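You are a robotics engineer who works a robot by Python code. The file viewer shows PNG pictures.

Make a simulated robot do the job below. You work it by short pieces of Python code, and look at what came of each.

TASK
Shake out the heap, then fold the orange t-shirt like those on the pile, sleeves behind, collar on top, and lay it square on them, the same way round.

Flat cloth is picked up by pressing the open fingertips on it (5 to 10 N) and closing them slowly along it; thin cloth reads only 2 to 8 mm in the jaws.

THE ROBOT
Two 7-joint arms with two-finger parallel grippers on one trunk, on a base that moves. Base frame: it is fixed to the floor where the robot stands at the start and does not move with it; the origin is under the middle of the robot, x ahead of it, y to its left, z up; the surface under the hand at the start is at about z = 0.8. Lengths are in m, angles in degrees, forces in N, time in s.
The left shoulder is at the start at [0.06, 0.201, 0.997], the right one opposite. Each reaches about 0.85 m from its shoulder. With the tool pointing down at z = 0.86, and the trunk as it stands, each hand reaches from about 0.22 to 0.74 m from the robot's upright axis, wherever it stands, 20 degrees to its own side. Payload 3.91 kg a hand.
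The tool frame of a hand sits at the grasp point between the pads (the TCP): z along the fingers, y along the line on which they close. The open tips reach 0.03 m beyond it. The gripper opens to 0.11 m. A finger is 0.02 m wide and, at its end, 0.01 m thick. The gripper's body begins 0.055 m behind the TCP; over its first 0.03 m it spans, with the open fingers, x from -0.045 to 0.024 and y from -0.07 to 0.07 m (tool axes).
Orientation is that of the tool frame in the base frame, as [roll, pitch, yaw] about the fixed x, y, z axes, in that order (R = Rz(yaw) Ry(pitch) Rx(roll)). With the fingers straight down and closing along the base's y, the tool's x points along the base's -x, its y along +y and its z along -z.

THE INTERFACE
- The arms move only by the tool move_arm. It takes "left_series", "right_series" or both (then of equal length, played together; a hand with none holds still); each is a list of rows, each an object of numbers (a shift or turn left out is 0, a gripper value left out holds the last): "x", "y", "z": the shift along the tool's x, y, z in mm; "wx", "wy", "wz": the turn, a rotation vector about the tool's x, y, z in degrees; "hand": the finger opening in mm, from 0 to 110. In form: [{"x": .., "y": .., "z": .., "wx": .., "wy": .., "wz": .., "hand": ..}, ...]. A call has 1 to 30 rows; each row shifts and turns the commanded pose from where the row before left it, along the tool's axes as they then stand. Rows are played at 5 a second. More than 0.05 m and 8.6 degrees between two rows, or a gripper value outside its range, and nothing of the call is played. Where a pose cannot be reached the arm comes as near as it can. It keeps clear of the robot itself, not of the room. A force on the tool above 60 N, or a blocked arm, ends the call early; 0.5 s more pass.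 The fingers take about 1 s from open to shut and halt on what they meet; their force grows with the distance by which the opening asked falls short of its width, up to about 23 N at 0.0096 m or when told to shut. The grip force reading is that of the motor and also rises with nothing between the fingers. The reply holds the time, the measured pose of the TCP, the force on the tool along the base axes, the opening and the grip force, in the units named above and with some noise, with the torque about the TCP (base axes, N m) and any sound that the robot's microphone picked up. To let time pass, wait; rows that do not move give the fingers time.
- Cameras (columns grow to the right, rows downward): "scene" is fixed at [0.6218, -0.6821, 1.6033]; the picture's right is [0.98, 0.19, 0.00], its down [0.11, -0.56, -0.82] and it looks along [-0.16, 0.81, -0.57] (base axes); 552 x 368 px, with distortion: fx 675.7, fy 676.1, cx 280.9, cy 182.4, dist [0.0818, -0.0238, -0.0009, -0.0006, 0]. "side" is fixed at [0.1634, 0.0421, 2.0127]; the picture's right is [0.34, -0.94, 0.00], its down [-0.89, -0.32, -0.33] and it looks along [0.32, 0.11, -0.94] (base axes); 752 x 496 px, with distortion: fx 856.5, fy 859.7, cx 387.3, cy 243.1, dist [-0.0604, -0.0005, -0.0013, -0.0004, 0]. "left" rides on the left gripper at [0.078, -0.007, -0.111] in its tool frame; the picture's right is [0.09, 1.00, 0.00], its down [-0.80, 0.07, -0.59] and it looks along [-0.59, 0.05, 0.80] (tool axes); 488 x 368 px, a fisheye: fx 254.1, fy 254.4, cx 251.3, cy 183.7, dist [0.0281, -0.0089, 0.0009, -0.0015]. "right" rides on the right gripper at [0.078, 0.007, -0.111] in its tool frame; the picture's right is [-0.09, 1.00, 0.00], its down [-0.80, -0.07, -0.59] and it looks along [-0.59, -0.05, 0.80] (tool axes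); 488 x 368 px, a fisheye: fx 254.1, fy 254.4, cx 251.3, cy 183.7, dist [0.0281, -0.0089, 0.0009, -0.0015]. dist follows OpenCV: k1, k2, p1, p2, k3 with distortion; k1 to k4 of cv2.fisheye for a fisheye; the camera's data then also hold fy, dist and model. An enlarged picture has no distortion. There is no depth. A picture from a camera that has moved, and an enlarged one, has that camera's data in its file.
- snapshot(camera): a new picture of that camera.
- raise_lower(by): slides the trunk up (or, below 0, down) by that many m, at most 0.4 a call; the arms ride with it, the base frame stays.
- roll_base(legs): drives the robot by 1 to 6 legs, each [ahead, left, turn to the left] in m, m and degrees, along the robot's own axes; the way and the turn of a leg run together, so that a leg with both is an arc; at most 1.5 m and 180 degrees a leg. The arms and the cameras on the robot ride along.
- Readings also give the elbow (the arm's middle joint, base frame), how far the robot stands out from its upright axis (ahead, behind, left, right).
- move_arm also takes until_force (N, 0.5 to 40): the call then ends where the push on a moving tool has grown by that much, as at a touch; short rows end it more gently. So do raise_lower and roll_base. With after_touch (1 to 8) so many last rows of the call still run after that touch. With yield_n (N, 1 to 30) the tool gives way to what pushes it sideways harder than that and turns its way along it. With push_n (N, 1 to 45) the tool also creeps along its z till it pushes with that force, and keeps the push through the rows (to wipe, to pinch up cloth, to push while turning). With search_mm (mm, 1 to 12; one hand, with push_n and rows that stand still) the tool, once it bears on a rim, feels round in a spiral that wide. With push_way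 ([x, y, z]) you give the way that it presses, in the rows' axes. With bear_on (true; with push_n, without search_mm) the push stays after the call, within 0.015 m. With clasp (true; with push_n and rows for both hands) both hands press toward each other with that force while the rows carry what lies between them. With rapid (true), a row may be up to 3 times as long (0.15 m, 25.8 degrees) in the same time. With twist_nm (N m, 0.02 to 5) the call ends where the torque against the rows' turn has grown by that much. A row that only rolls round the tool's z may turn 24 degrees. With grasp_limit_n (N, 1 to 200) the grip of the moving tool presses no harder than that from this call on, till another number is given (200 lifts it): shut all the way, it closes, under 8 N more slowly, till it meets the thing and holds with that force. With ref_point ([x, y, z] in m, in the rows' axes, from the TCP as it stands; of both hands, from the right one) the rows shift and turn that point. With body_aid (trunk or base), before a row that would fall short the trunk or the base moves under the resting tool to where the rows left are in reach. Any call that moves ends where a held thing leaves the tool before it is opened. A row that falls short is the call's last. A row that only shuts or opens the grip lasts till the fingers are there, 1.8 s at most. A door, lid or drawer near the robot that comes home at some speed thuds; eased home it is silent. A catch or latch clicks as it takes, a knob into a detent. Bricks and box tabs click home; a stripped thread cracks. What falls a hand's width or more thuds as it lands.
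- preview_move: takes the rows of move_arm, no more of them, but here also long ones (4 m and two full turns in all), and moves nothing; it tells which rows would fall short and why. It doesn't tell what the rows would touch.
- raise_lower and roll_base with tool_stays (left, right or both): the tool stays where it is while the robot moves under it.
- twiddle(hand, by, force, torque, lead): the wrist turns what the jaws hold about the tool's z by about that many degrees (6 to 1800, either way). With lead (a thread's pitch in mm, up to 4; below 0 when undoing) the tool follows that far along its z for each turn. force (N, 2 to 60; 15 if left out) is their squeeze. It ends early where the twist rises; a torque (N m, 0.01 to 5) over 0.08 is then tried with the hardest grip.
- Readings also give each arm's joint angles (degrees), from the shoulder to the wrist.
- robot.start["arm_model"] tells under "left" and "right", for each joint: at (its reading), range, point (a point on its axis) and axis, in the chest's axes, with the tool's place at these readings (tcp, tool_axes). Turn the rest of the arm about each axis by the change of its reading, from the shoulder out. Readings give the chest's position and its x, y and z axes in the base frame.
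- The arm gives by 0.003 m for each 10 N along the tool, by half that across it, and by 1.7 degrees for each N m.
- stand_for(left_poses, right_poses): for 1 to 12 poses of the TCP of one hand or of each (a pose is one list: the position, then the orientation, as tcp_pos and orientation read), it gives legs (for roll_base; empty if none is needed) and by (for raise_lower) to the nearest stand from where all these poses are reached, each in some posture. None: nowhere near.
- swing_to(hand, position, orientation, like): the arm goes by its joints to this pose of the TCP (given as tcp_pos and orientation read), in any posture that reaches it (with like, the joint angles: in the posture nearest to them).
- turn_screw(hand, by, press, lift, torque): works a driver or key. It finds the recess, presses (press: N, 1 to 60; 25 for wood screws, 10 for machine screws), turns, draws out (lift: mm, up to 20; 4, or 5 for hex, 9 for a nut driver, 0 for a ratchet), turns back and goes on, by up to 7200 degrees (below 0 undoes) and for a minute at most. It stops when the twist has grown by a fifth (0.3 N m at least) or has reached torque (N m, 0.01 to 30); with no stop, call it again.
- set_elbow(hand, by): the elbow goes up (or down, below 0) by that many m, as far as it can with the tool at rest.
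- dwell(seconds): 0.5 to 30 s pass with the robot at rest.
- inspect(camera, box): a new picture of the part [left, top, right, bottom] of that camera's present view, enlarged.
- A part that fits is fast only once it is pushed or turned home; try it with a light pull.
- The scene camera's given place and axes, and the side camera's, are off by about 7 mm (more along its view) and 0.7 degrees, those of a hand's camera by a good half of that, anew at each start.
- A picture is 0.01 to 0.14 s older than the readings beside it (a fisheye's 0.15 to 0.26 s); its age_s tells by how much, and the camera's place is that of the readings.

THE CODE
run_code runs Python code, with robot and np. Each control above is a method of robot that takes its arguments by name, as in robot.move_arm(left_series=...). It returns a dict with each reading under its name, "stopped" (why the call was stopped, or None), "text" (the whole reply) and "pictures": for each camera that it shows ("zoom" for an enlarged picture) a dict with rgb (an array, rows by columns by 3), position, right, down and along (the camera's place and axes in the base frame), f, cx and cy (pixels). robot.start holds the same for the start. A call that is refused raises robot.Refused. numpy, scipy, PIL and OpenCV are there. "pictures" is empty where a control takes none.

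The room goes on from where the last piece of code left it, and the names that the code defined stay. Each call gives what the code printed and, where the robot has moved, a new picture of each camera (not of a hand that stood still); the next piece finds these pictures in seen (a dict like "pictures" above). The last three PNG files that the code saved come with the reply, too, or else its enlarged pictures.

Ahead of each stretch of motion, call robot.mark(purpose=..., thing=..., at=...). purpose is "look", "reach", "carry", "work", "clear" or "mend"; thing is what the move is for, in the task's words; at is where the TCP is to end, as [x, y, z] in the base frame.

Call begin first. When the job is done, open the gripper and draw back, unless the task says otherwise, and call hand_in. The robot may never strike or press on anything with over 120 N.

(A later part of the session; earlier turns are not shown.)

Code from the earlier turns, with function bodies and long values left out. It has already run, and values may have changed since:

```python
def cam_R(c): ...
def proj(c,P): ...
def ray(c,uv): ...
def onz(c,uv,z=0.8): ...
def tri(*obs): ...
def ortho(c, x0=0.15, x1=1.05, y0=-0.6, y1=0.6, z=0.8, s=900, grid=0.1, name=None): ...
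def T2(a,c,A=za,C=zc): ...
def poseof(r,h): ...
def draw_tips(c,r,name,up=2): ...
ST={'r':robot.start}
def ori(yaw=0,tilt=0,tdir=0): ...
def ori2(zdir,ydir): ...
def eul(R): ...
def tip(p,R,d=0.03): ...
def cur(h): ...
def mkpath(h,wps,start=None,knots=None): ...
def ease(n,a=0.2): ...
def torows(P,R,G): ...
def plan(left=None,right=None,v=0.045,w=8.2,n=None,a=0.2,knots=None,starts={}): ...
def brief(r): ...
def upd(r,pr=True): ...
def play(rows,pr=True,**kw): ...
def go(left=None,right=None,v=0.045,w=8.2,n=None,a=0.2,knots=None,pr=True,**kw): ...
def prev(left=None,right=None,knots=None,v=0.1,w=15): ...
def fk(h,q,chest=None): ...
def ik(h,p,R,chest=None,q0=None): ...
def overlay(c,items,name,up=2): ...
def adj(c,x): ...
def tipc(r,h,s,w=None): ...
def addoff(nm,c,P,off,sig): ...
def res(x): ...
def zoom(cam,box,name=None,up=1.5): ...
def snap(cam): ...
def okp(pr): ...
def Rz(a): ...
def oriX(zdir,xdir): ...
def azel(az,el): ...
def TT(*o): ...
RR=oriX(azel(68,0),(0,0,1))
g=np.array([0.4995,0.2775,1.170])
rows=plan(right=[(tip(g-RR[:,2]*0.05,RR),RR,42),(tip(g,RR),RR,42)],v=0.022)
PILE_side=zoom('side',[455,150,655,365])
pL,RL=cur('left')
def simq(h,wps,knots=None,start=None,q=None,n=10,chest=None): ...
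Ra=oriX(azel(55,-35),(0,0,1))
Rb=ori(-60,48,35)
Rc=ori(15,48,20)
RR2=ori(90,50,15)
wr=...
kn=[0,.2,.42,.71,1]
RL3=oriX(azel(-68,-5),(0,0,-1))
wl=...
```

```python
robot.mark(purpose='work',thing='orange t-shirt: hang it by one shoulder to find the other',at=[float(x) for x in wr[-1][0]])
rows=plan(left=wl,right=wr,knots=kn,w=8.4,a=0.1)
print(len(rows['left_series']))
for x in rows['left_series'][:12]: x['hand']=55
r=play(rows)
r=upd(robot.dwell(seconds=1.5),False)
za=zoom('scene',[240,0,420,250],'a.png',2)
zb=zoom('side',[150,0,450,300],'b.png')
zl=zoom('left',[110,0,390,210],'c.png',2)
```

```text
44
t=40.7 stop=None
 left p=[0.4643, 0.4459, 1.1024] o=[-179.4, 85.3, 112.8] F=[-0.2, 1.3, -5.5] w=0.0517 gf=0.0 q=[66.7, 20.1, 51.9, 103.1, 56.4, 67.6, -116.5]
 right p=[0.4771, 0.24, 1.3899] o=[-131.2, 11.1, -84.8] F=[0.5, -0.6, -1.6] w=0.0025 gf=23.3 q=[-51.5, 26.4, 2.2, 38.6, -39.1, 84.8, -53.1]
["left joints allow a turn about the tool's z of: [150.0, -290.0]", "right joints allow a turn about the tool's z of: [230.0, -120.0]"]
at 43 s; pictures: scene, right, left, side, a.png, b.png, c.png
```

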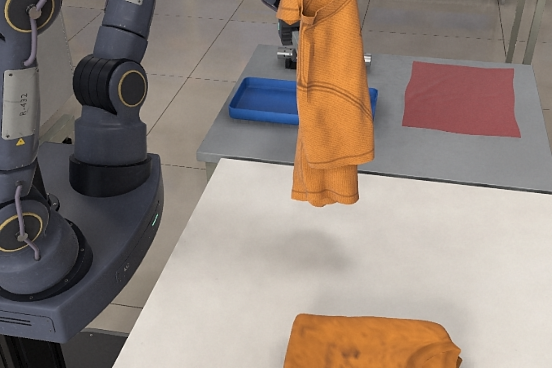

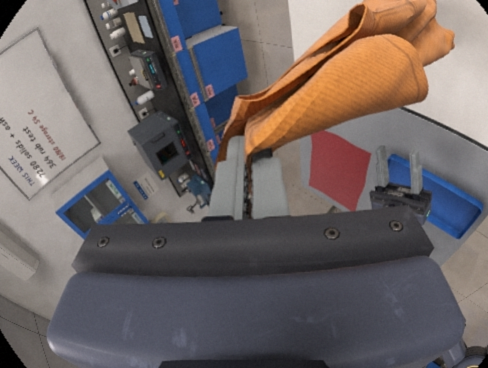

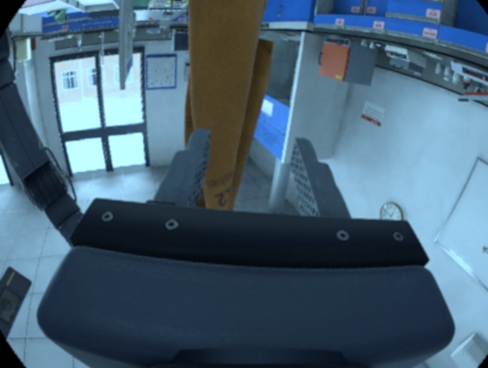

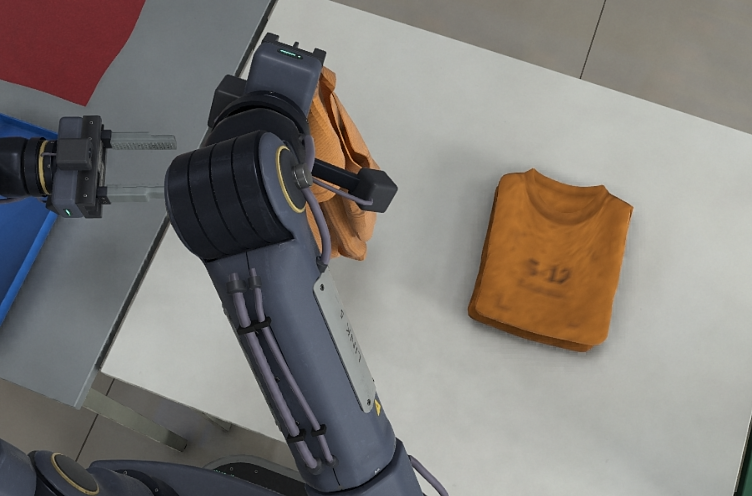

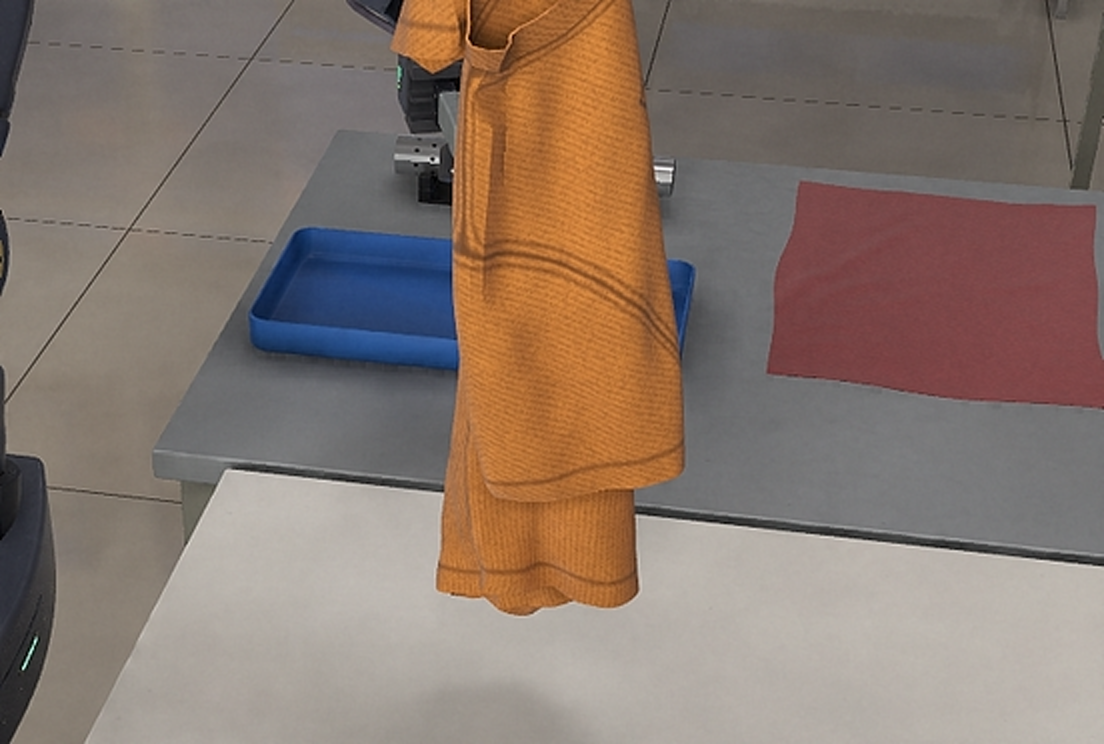

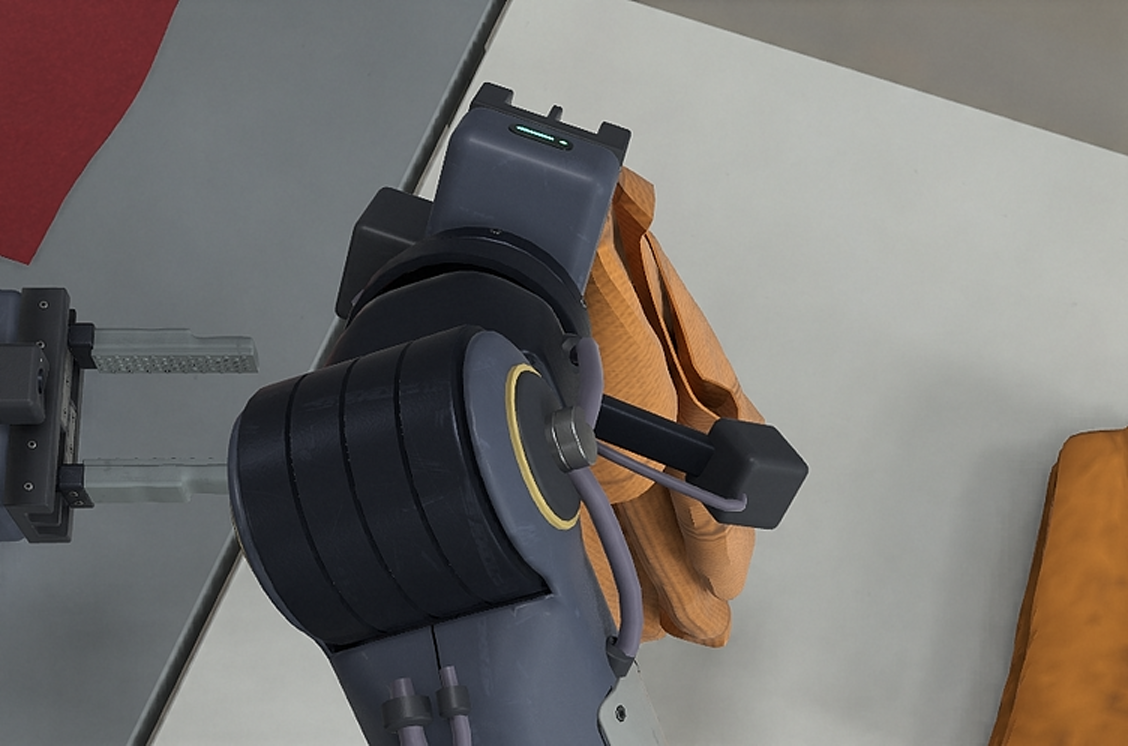

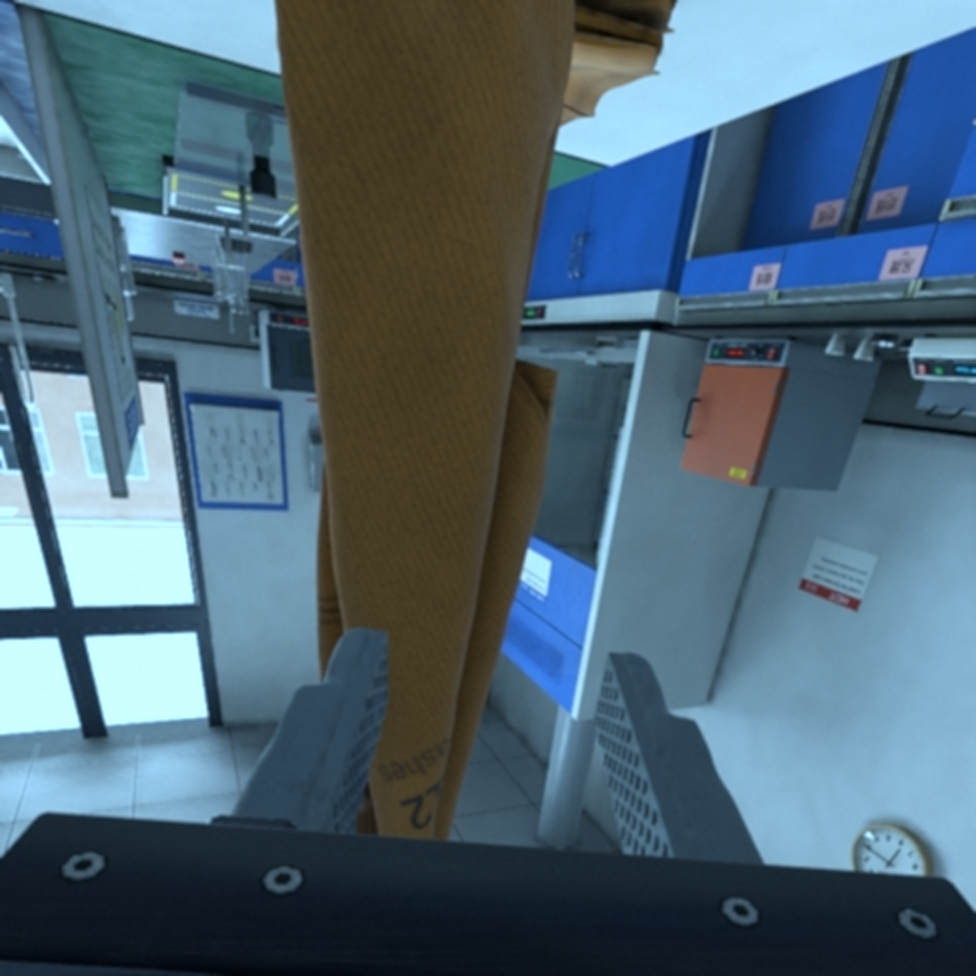

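```python
zr=zoom('right',[200,0,470,200],'a.png',2.2)
zb=zoom('side',[290,55,400,165],'b.png')
zb2=zoom('side',[290,160,400,270],'c.png')
```

```text
at 43 s; pictures: a.png, b.png, c.png
```

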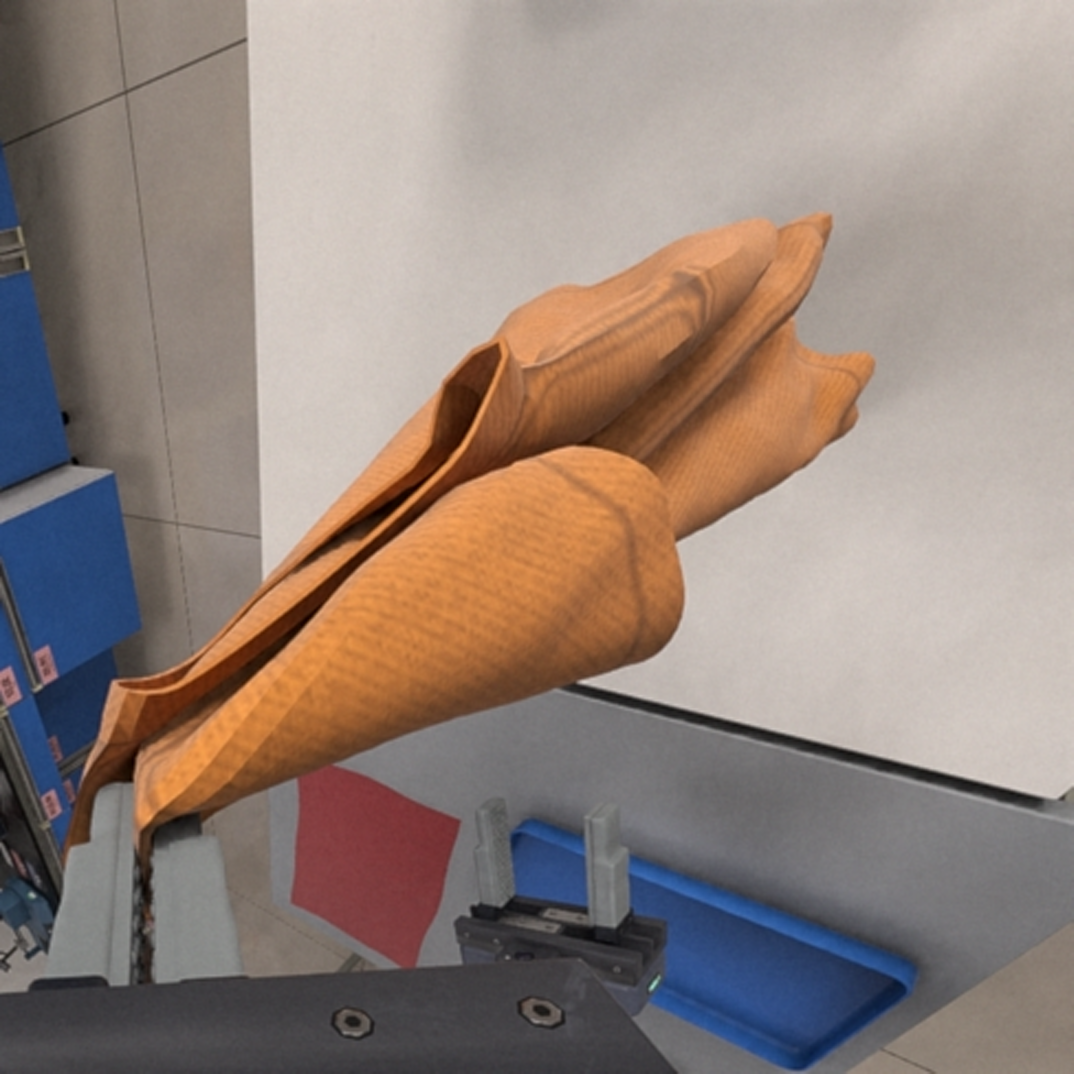

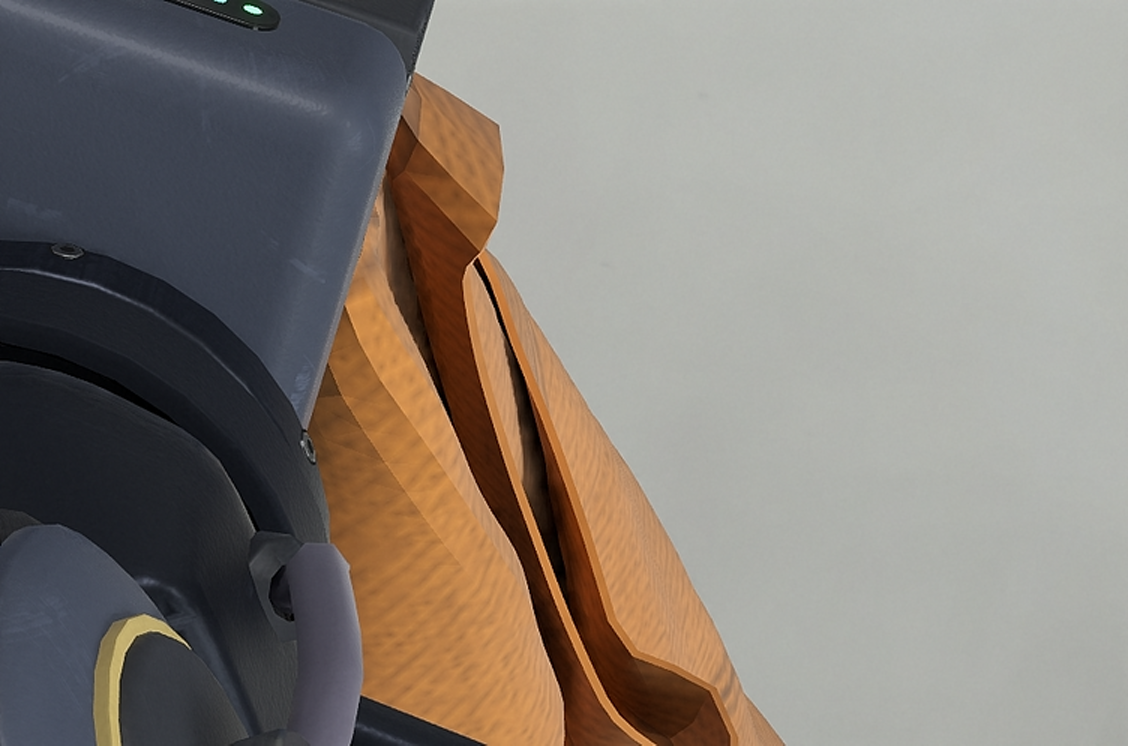

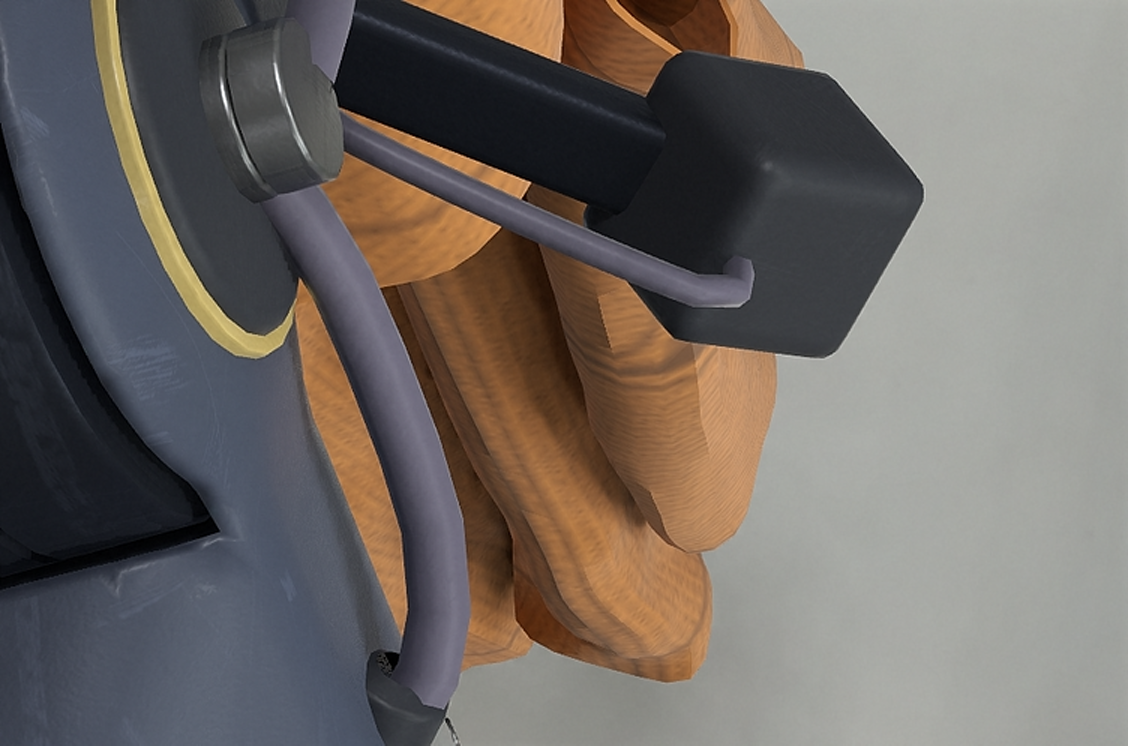

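```python
za=zoom('scene',[260,0,390,100],'a.png',2)
zl=zoom('left',[170,100,300,215],'b.png',2)
zr2=zoom('right',[205,70,305,170],'c.png',2)
```

```text
at 43 s; pictures: a.png, b.png, c.png
```

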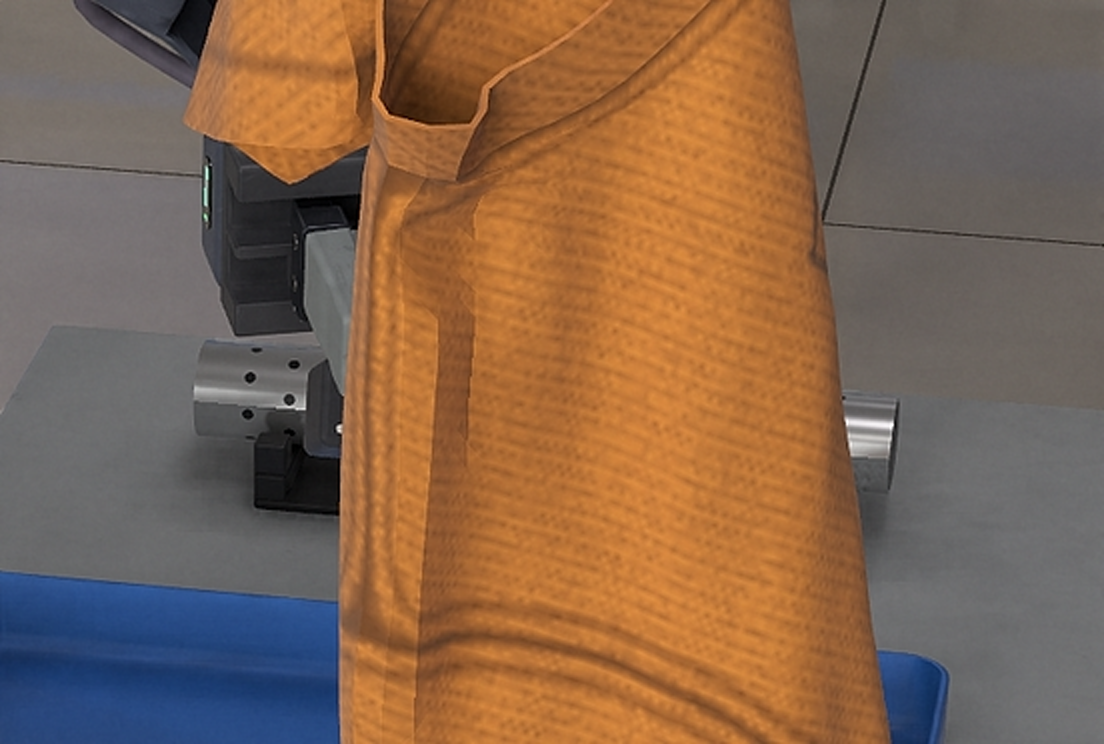

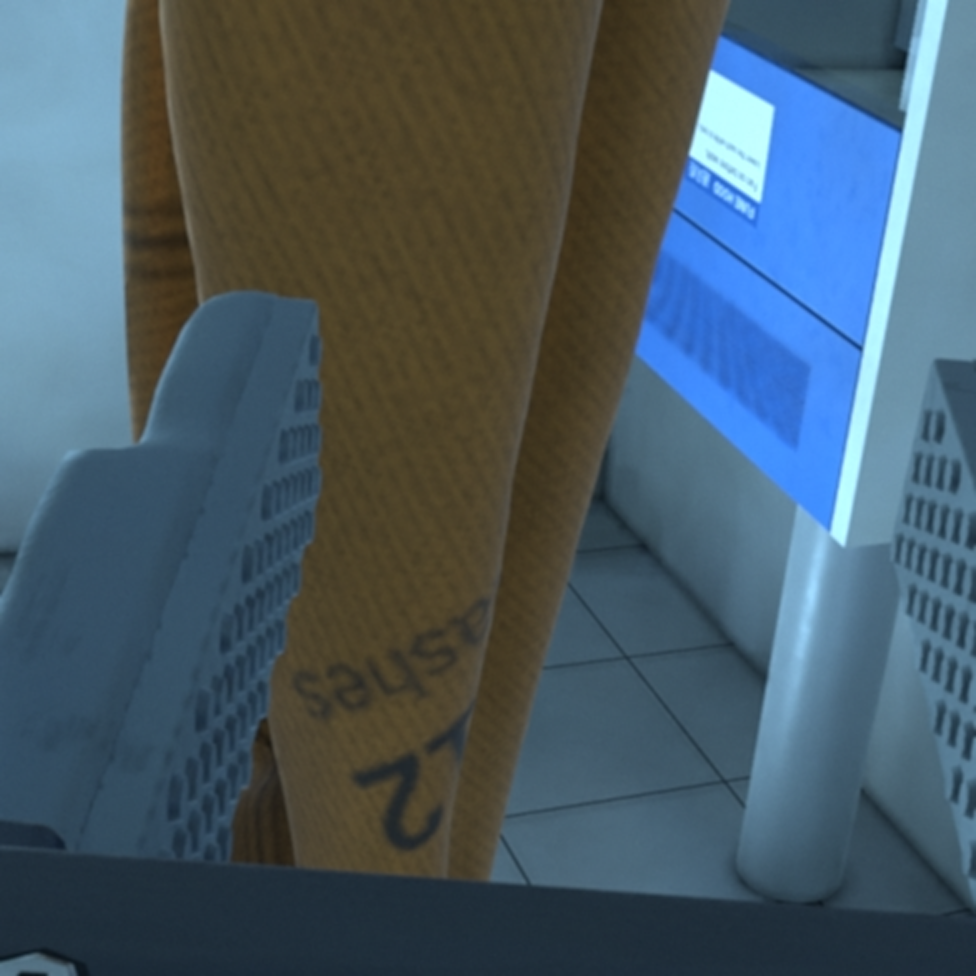

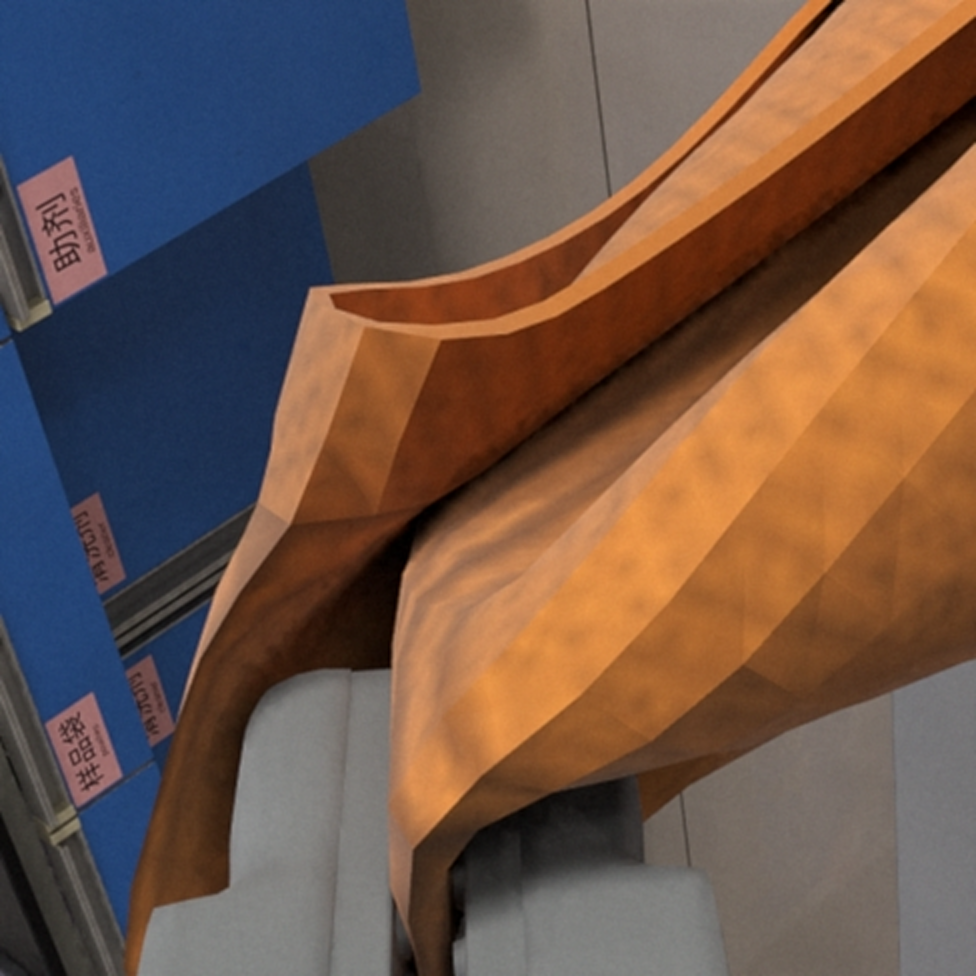

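```python
RR3=ori(10,42,22)
wr=[(tip([0.505,0.25,1.35],RR3),RR3)]
pr=prev(right=wr)
if okp(pr):
    robot.mark(purpose='work',thing='orange t-shirt: turn its free shoulder toward the left hand',at=[float(x) for x in wr[-1][0]])
    r=go(right=wr,w=7)
    r=upd(robot.dwell(seconds=2.0),False)
    za=zoom('scene',[260,0,410,230],'a.png',2)
    zr=zoom('right',[140,0,400,200],'b.png',2)
    zl=zoom('left',[140,0,360,210],'c.png',2)
```

```text
every row is in reach
t=45.8 stop=None
 left p=[0.4643, 0.4458, 1.1026] o=[-179.6, 85.2, 112.6] F=[-0.2, 1.1, -5.5] w=0.0517 gf=0.1 q=[66.7, 20.0, 51.9, 103.1, 56.4, 67.6, -116.5]
 right p=[0.4863, 0.2422, 1.3719] o=[169.1, 40.9, -173.9] F=[0.5, -0.5, -1.5] w=0.0025 gf=23.1 q=[-49.6, 30.9, -3.5, 30.5, -25.8, 90.9, 22.9]
["right joints allow a turn about the tool's z of: [150.0, -200.0]"]
at 48 s; pictures: scene, right, side, a.png, b.png, c.png
```

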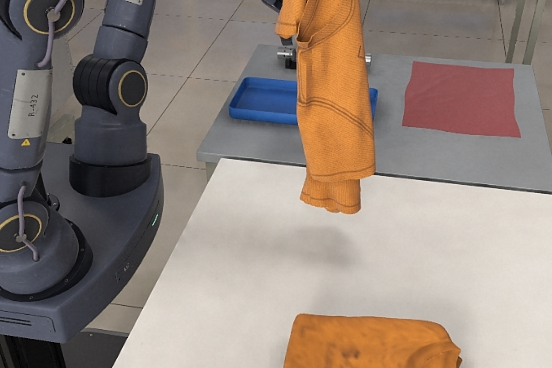

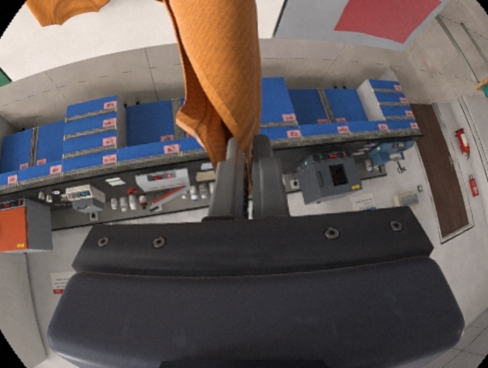

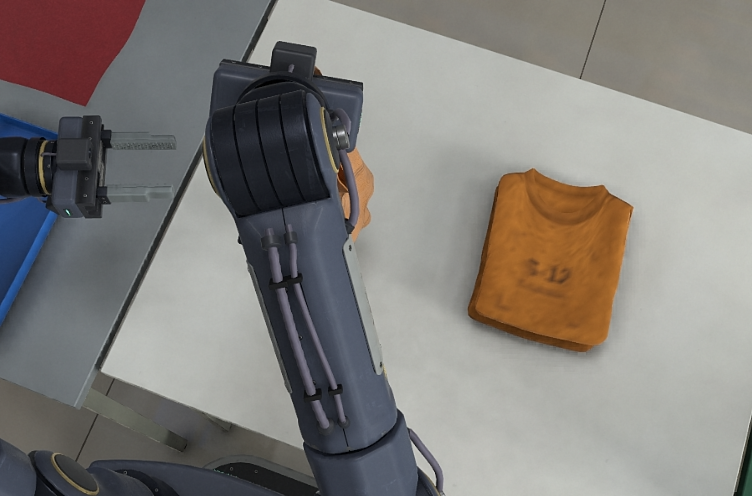

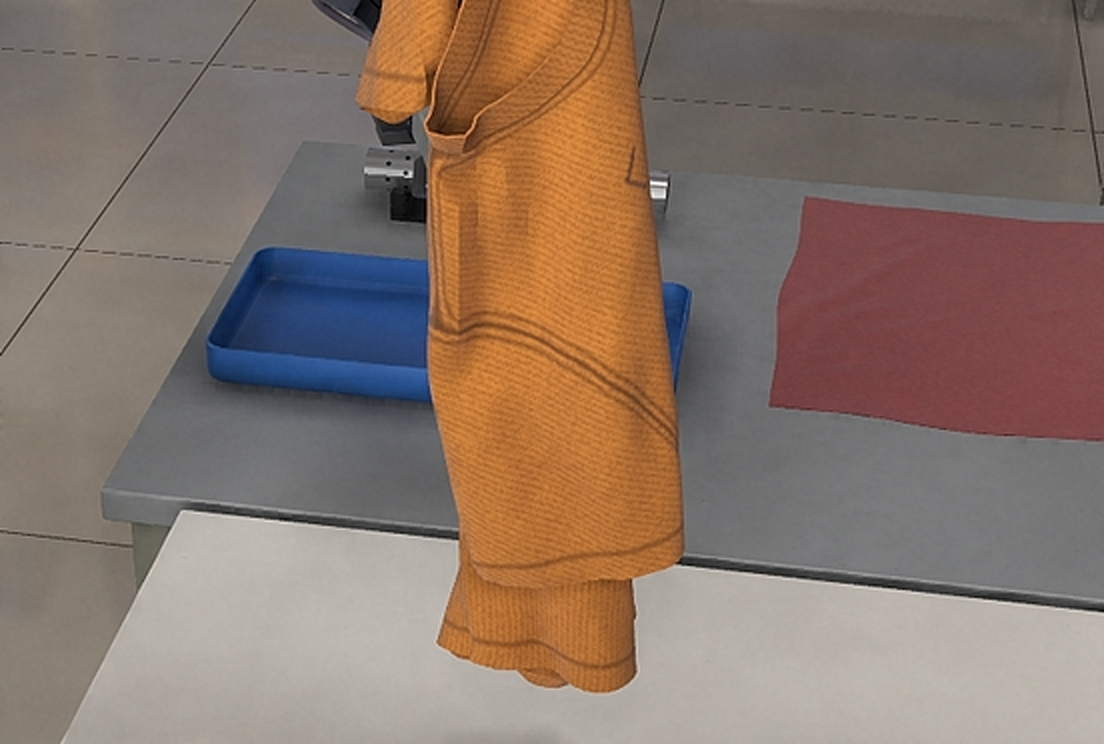

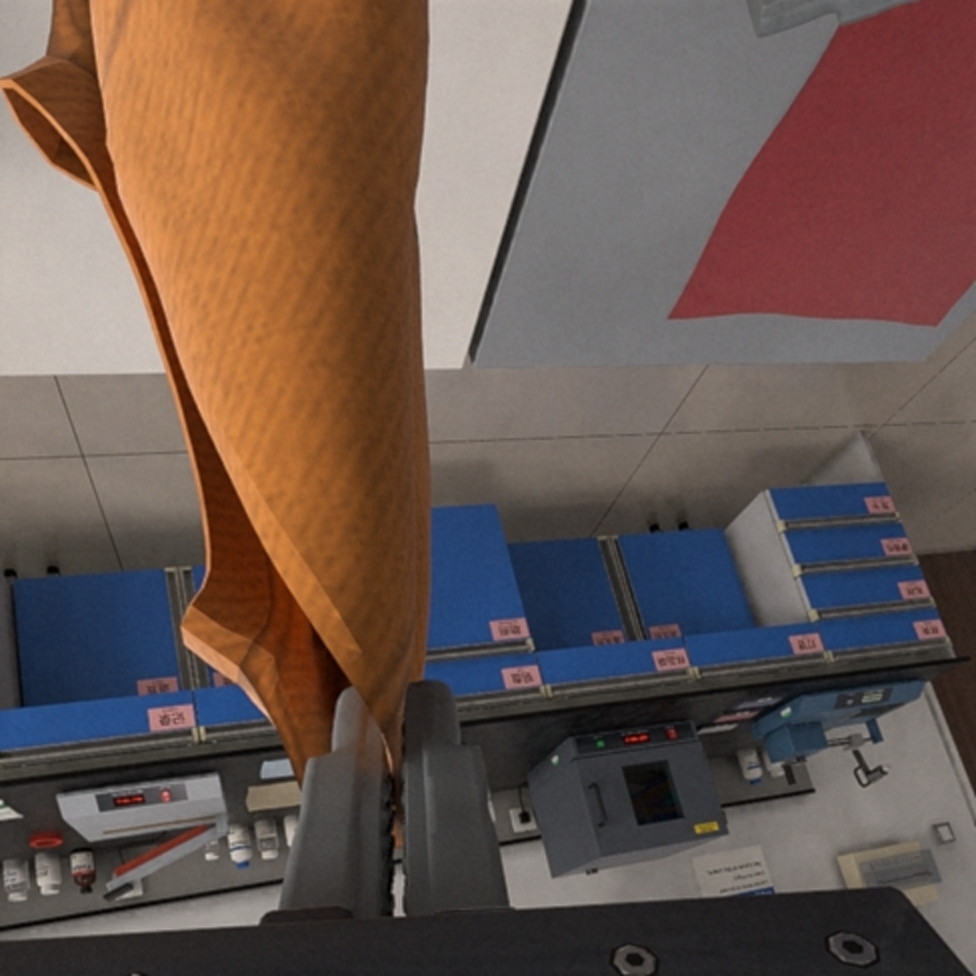

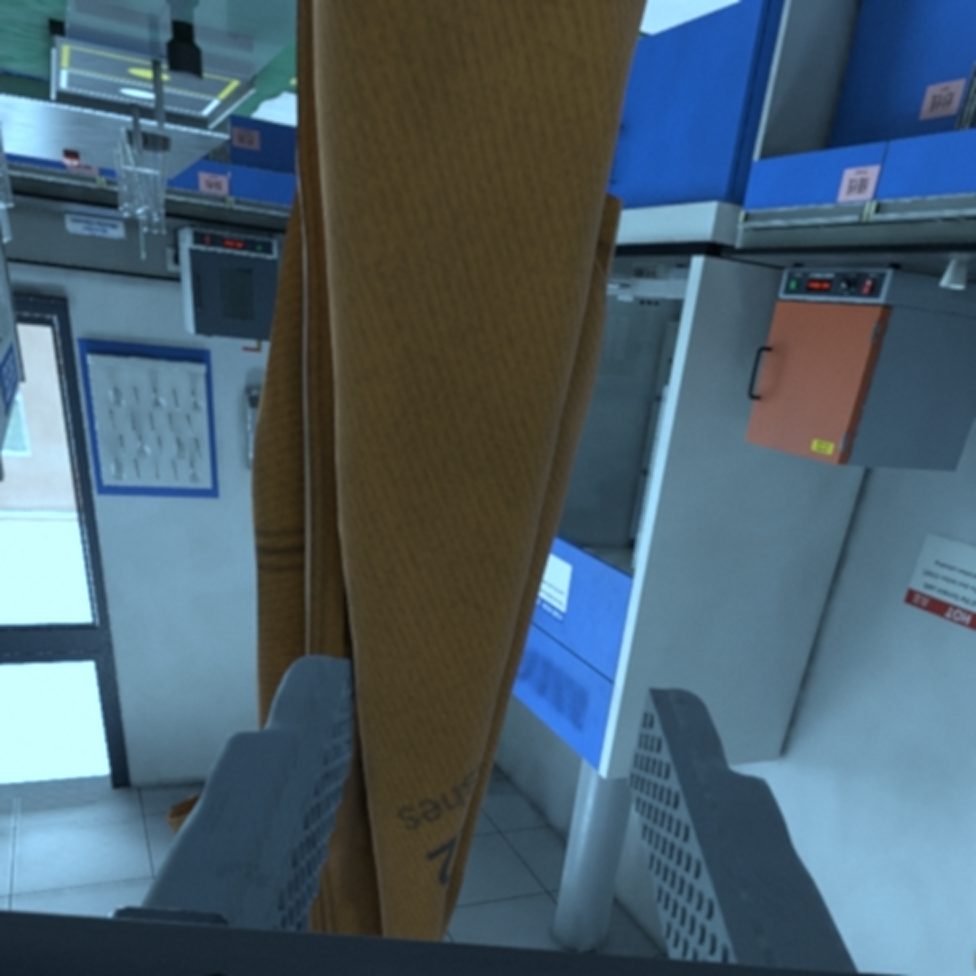

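```python
print('E',TT((za,(437,328),2),(zl,(258,552),2)))
Ra=ori(-55,50,15); RR4=ori(-120,58,8)
wr=[(tip([0.545,0.235,1.35],Ra),Ra),(tip([0.585,0.22,1.35],RR4),RR4)]
RL4=oriX(azel(-35,-15),(0,0,-1)); RLm=oriX(azel(-52,-10),(0,0,-1))
wl=[(tip([0.465,0.34,1.105],RLm),RLm,50),(tip([0.48,0.265,1.115],RL4),RL4,50)]
simq('right',wr,n=4); simq('left',wl,n=4)
pr=prev(left=wl,right=wr)
```

```text
E (array([0.4705, 0.2026, 1.1203]), array([0.0024, 0.0024]))
right [0.5045 0.2358 1.3707] [-50.  29.  -8.  36. -25.  83.  54.] 0.0
right [0.5226 0.2291 1.3693] [-52.  29. -14.  38. -25.  78.  85.] 0.0
right [0.541  0.2227 1.3677] [-54.  28. -19.  43. -25.  70. 117.] 0.0
right [0.5598 0.2165 1.3659] [-56.  30. -26.  44. -25.  65. 149.] 0.0
left [0.4515 0.4027 1.1061] [  67.   10.   54.  114.   69.   58. -122.] 0.0
left [0.4468 0.3609 1.1105] [  65.    0.   57.  122.   83.   48. -125.] 0.0
left [0.4487 0.3206 1.116 ] [  61.   -6.   64.  126.   99.   34. -128.] 0.0
left [0.4563 0.2816 1.1228] [  73.  -19.   83.  126.  116.   28. -128.] 0.0
every row is in reach
at 48 s; pictures: scene, side
```

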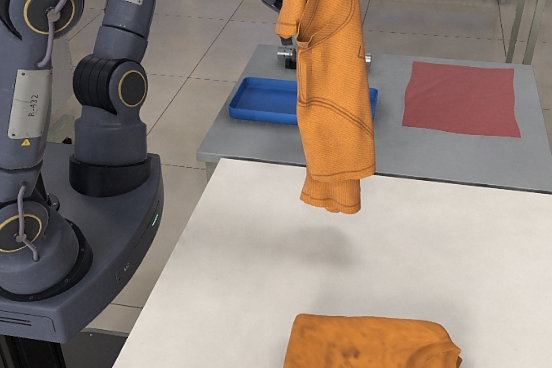

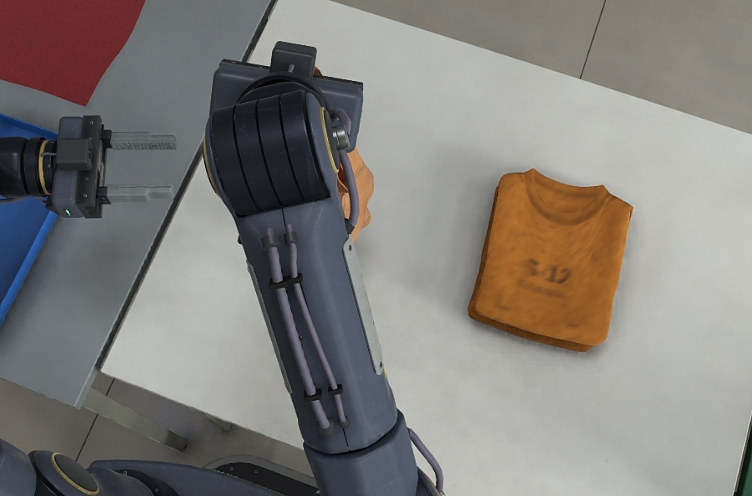

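```python
robot.mark(purpose='reach',thing='free shoulder of the hanging orange t-shirt',at=[0.53,0.21,1.13])
r=go(left=wl,right=wr,w=7.5)
r=upd(robot.dwell(seconds=2.0),False)
za=zoom('scene',[280,0,470,230],'a.png',2)
zr=zoom('right',[100,0,360,200],'b.png',2)
zl=zoom('left',[120,0,360,210],'c.png',2)
```

```text
t=52.6 stop=None
 left p=[0.4567, 0.2817, 1.1219] o=[178.8, 75.1, 143.8] F=[-0.4, 0.1, -4.3] w=0.0517 gf=0.1 q=[68.7, -10.7, 83.6, 126.2, 122.9, 20.3, -139.1]
 right p=[0.5596, 0.2154, 1.3664] o=[128.5, -31.3, 75.1] F=[0.7, -0.9, -2.0] w=0.0025 gf=23.2 q=[-56.5, 29.6, -25.6, 43.9, -26.4, 65.6, 149.6]
["left joints allow a turn about the tool's z of: [60.0, -340.0]", "right joints allow a turn about the tool's z of: [30.0, -330.0]"]
at 55 s; pictures: scene, right, left, side, a.png, b.png, c.png
```

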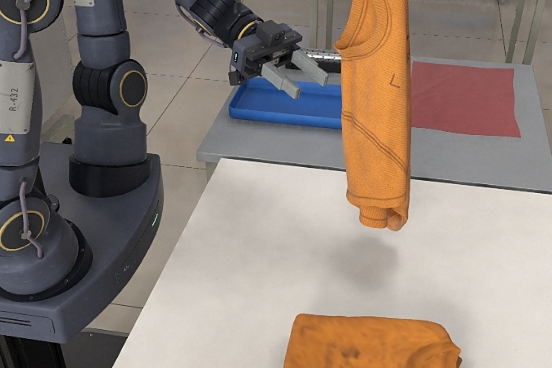

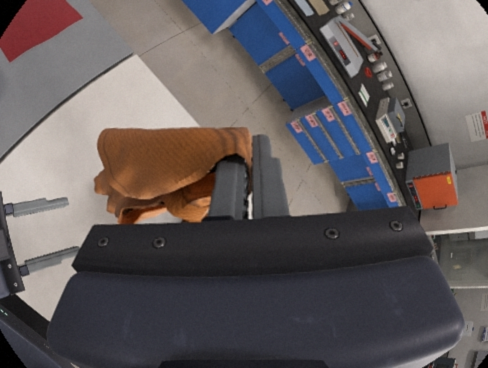

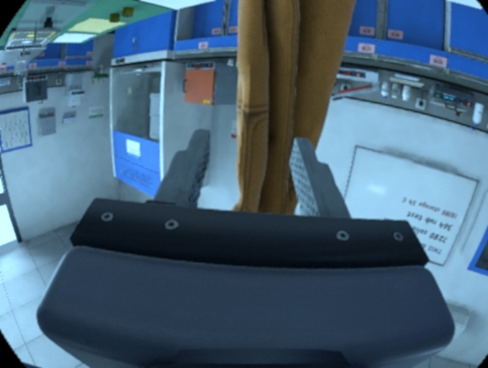

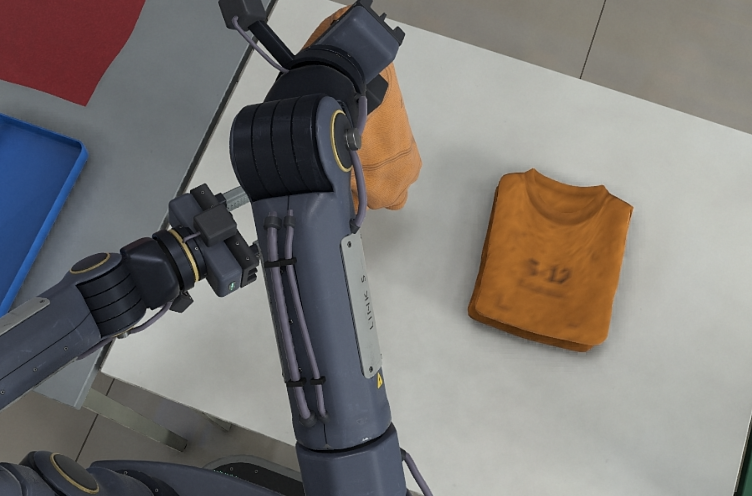

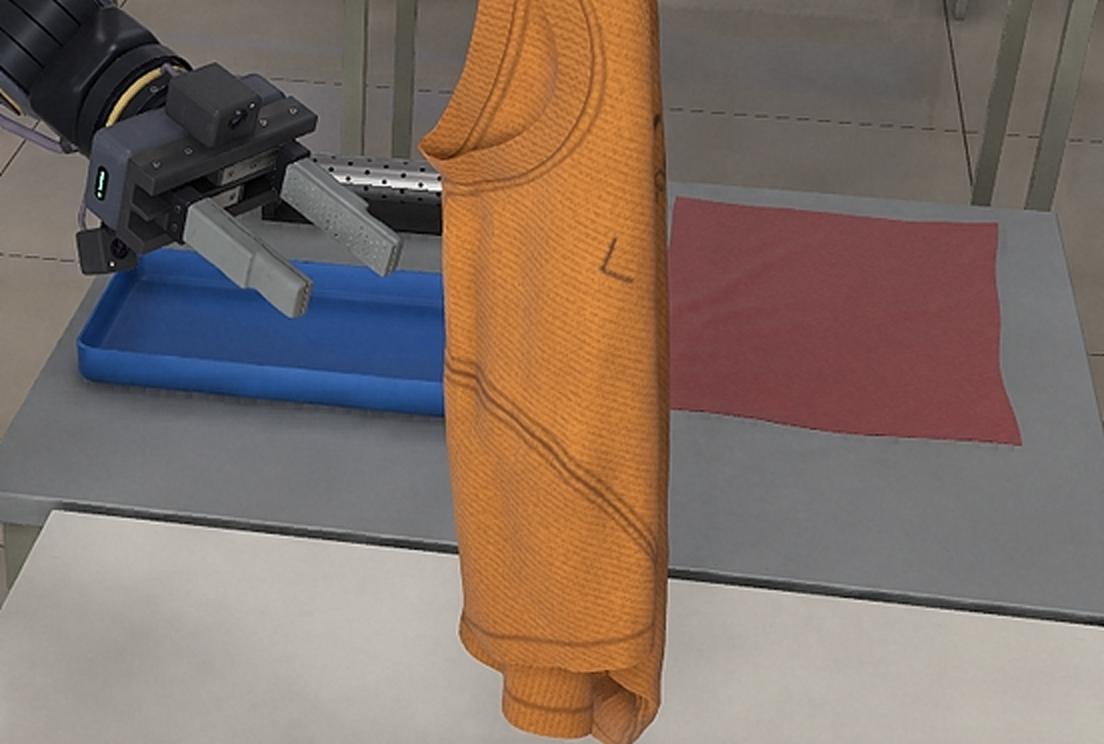

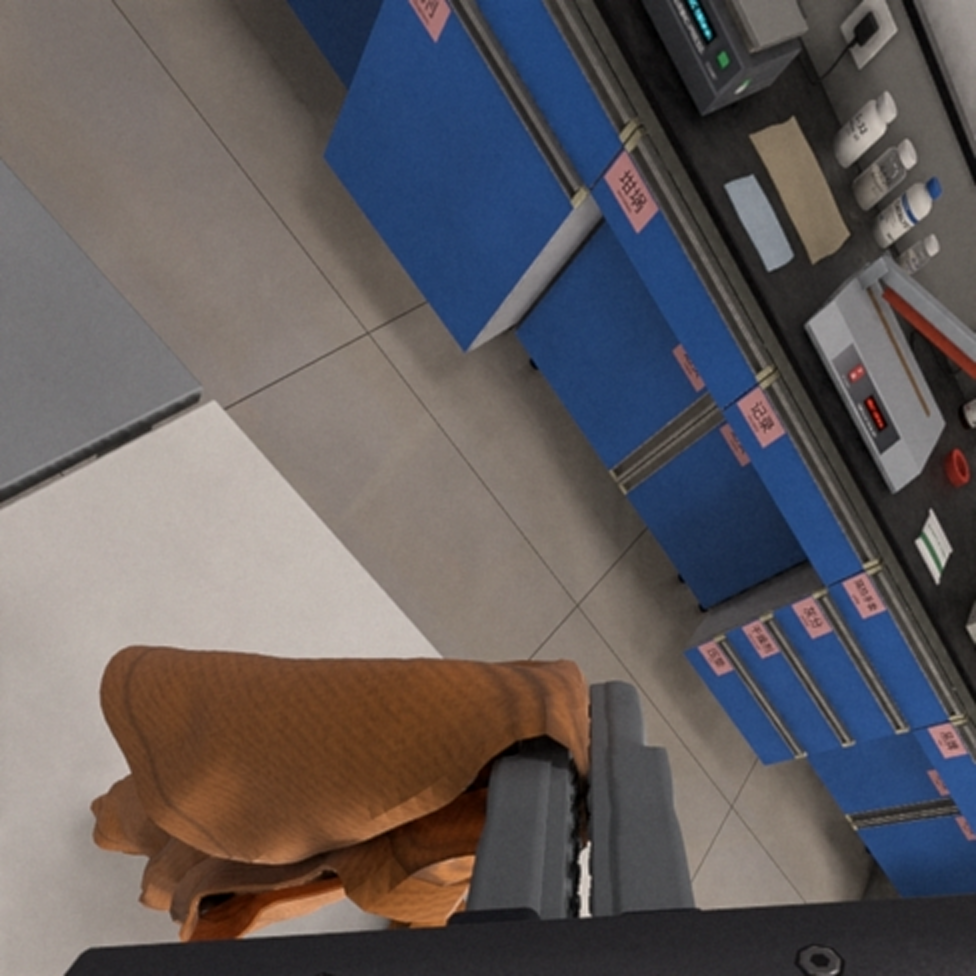

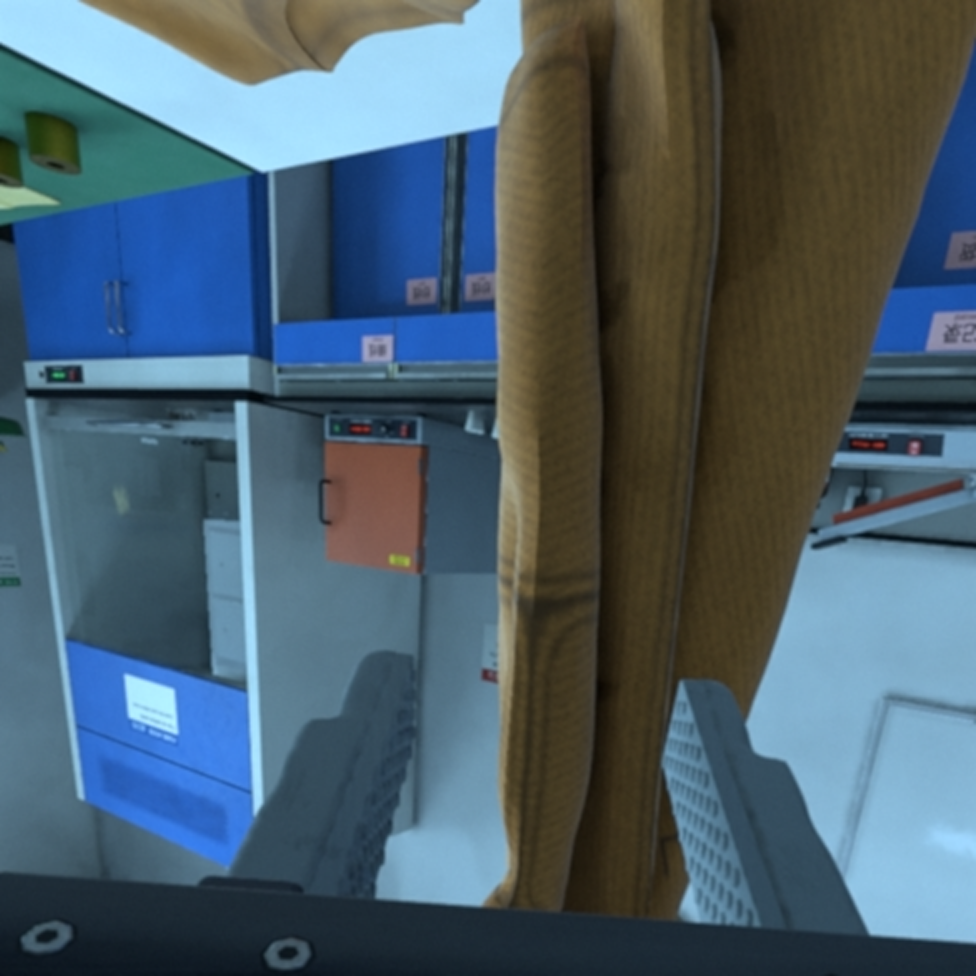

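```python
zl2=zoom('left',[200,60,320,212]); za2=zoom('scene',[300,30,400,150],'b.png',2)
E,e=TT((za,(446,366),2),(zl,(522,596),2)); print(E,e)
print('collar seam',TT((za,(442,186),2),(zl,(515,880),2)))
RLg=oriX(azel(-33,-12),(0,0,-1))
gE=E+np.array([0,0,0.014])+azel(-33,0)*0.026
overlay(zl2,[(tip(gE,RLg),RLg,0.036,(0,255,0))],'a.png',2)
overlay(za2,[(tip(gE,RLg),RLg,0.036,(0,255,0))],'b.png',2)
print(gE)
```

```text
[0.535  0.2192 1.0974] [0.0005 0.0005]
collar seam (array([0.5287, 0.228 , 1.1821]), array([0.0014, 0.0014]))
[0.5568 0.205  1.1114]
at 55 s; pictures: a.png, b.png
```

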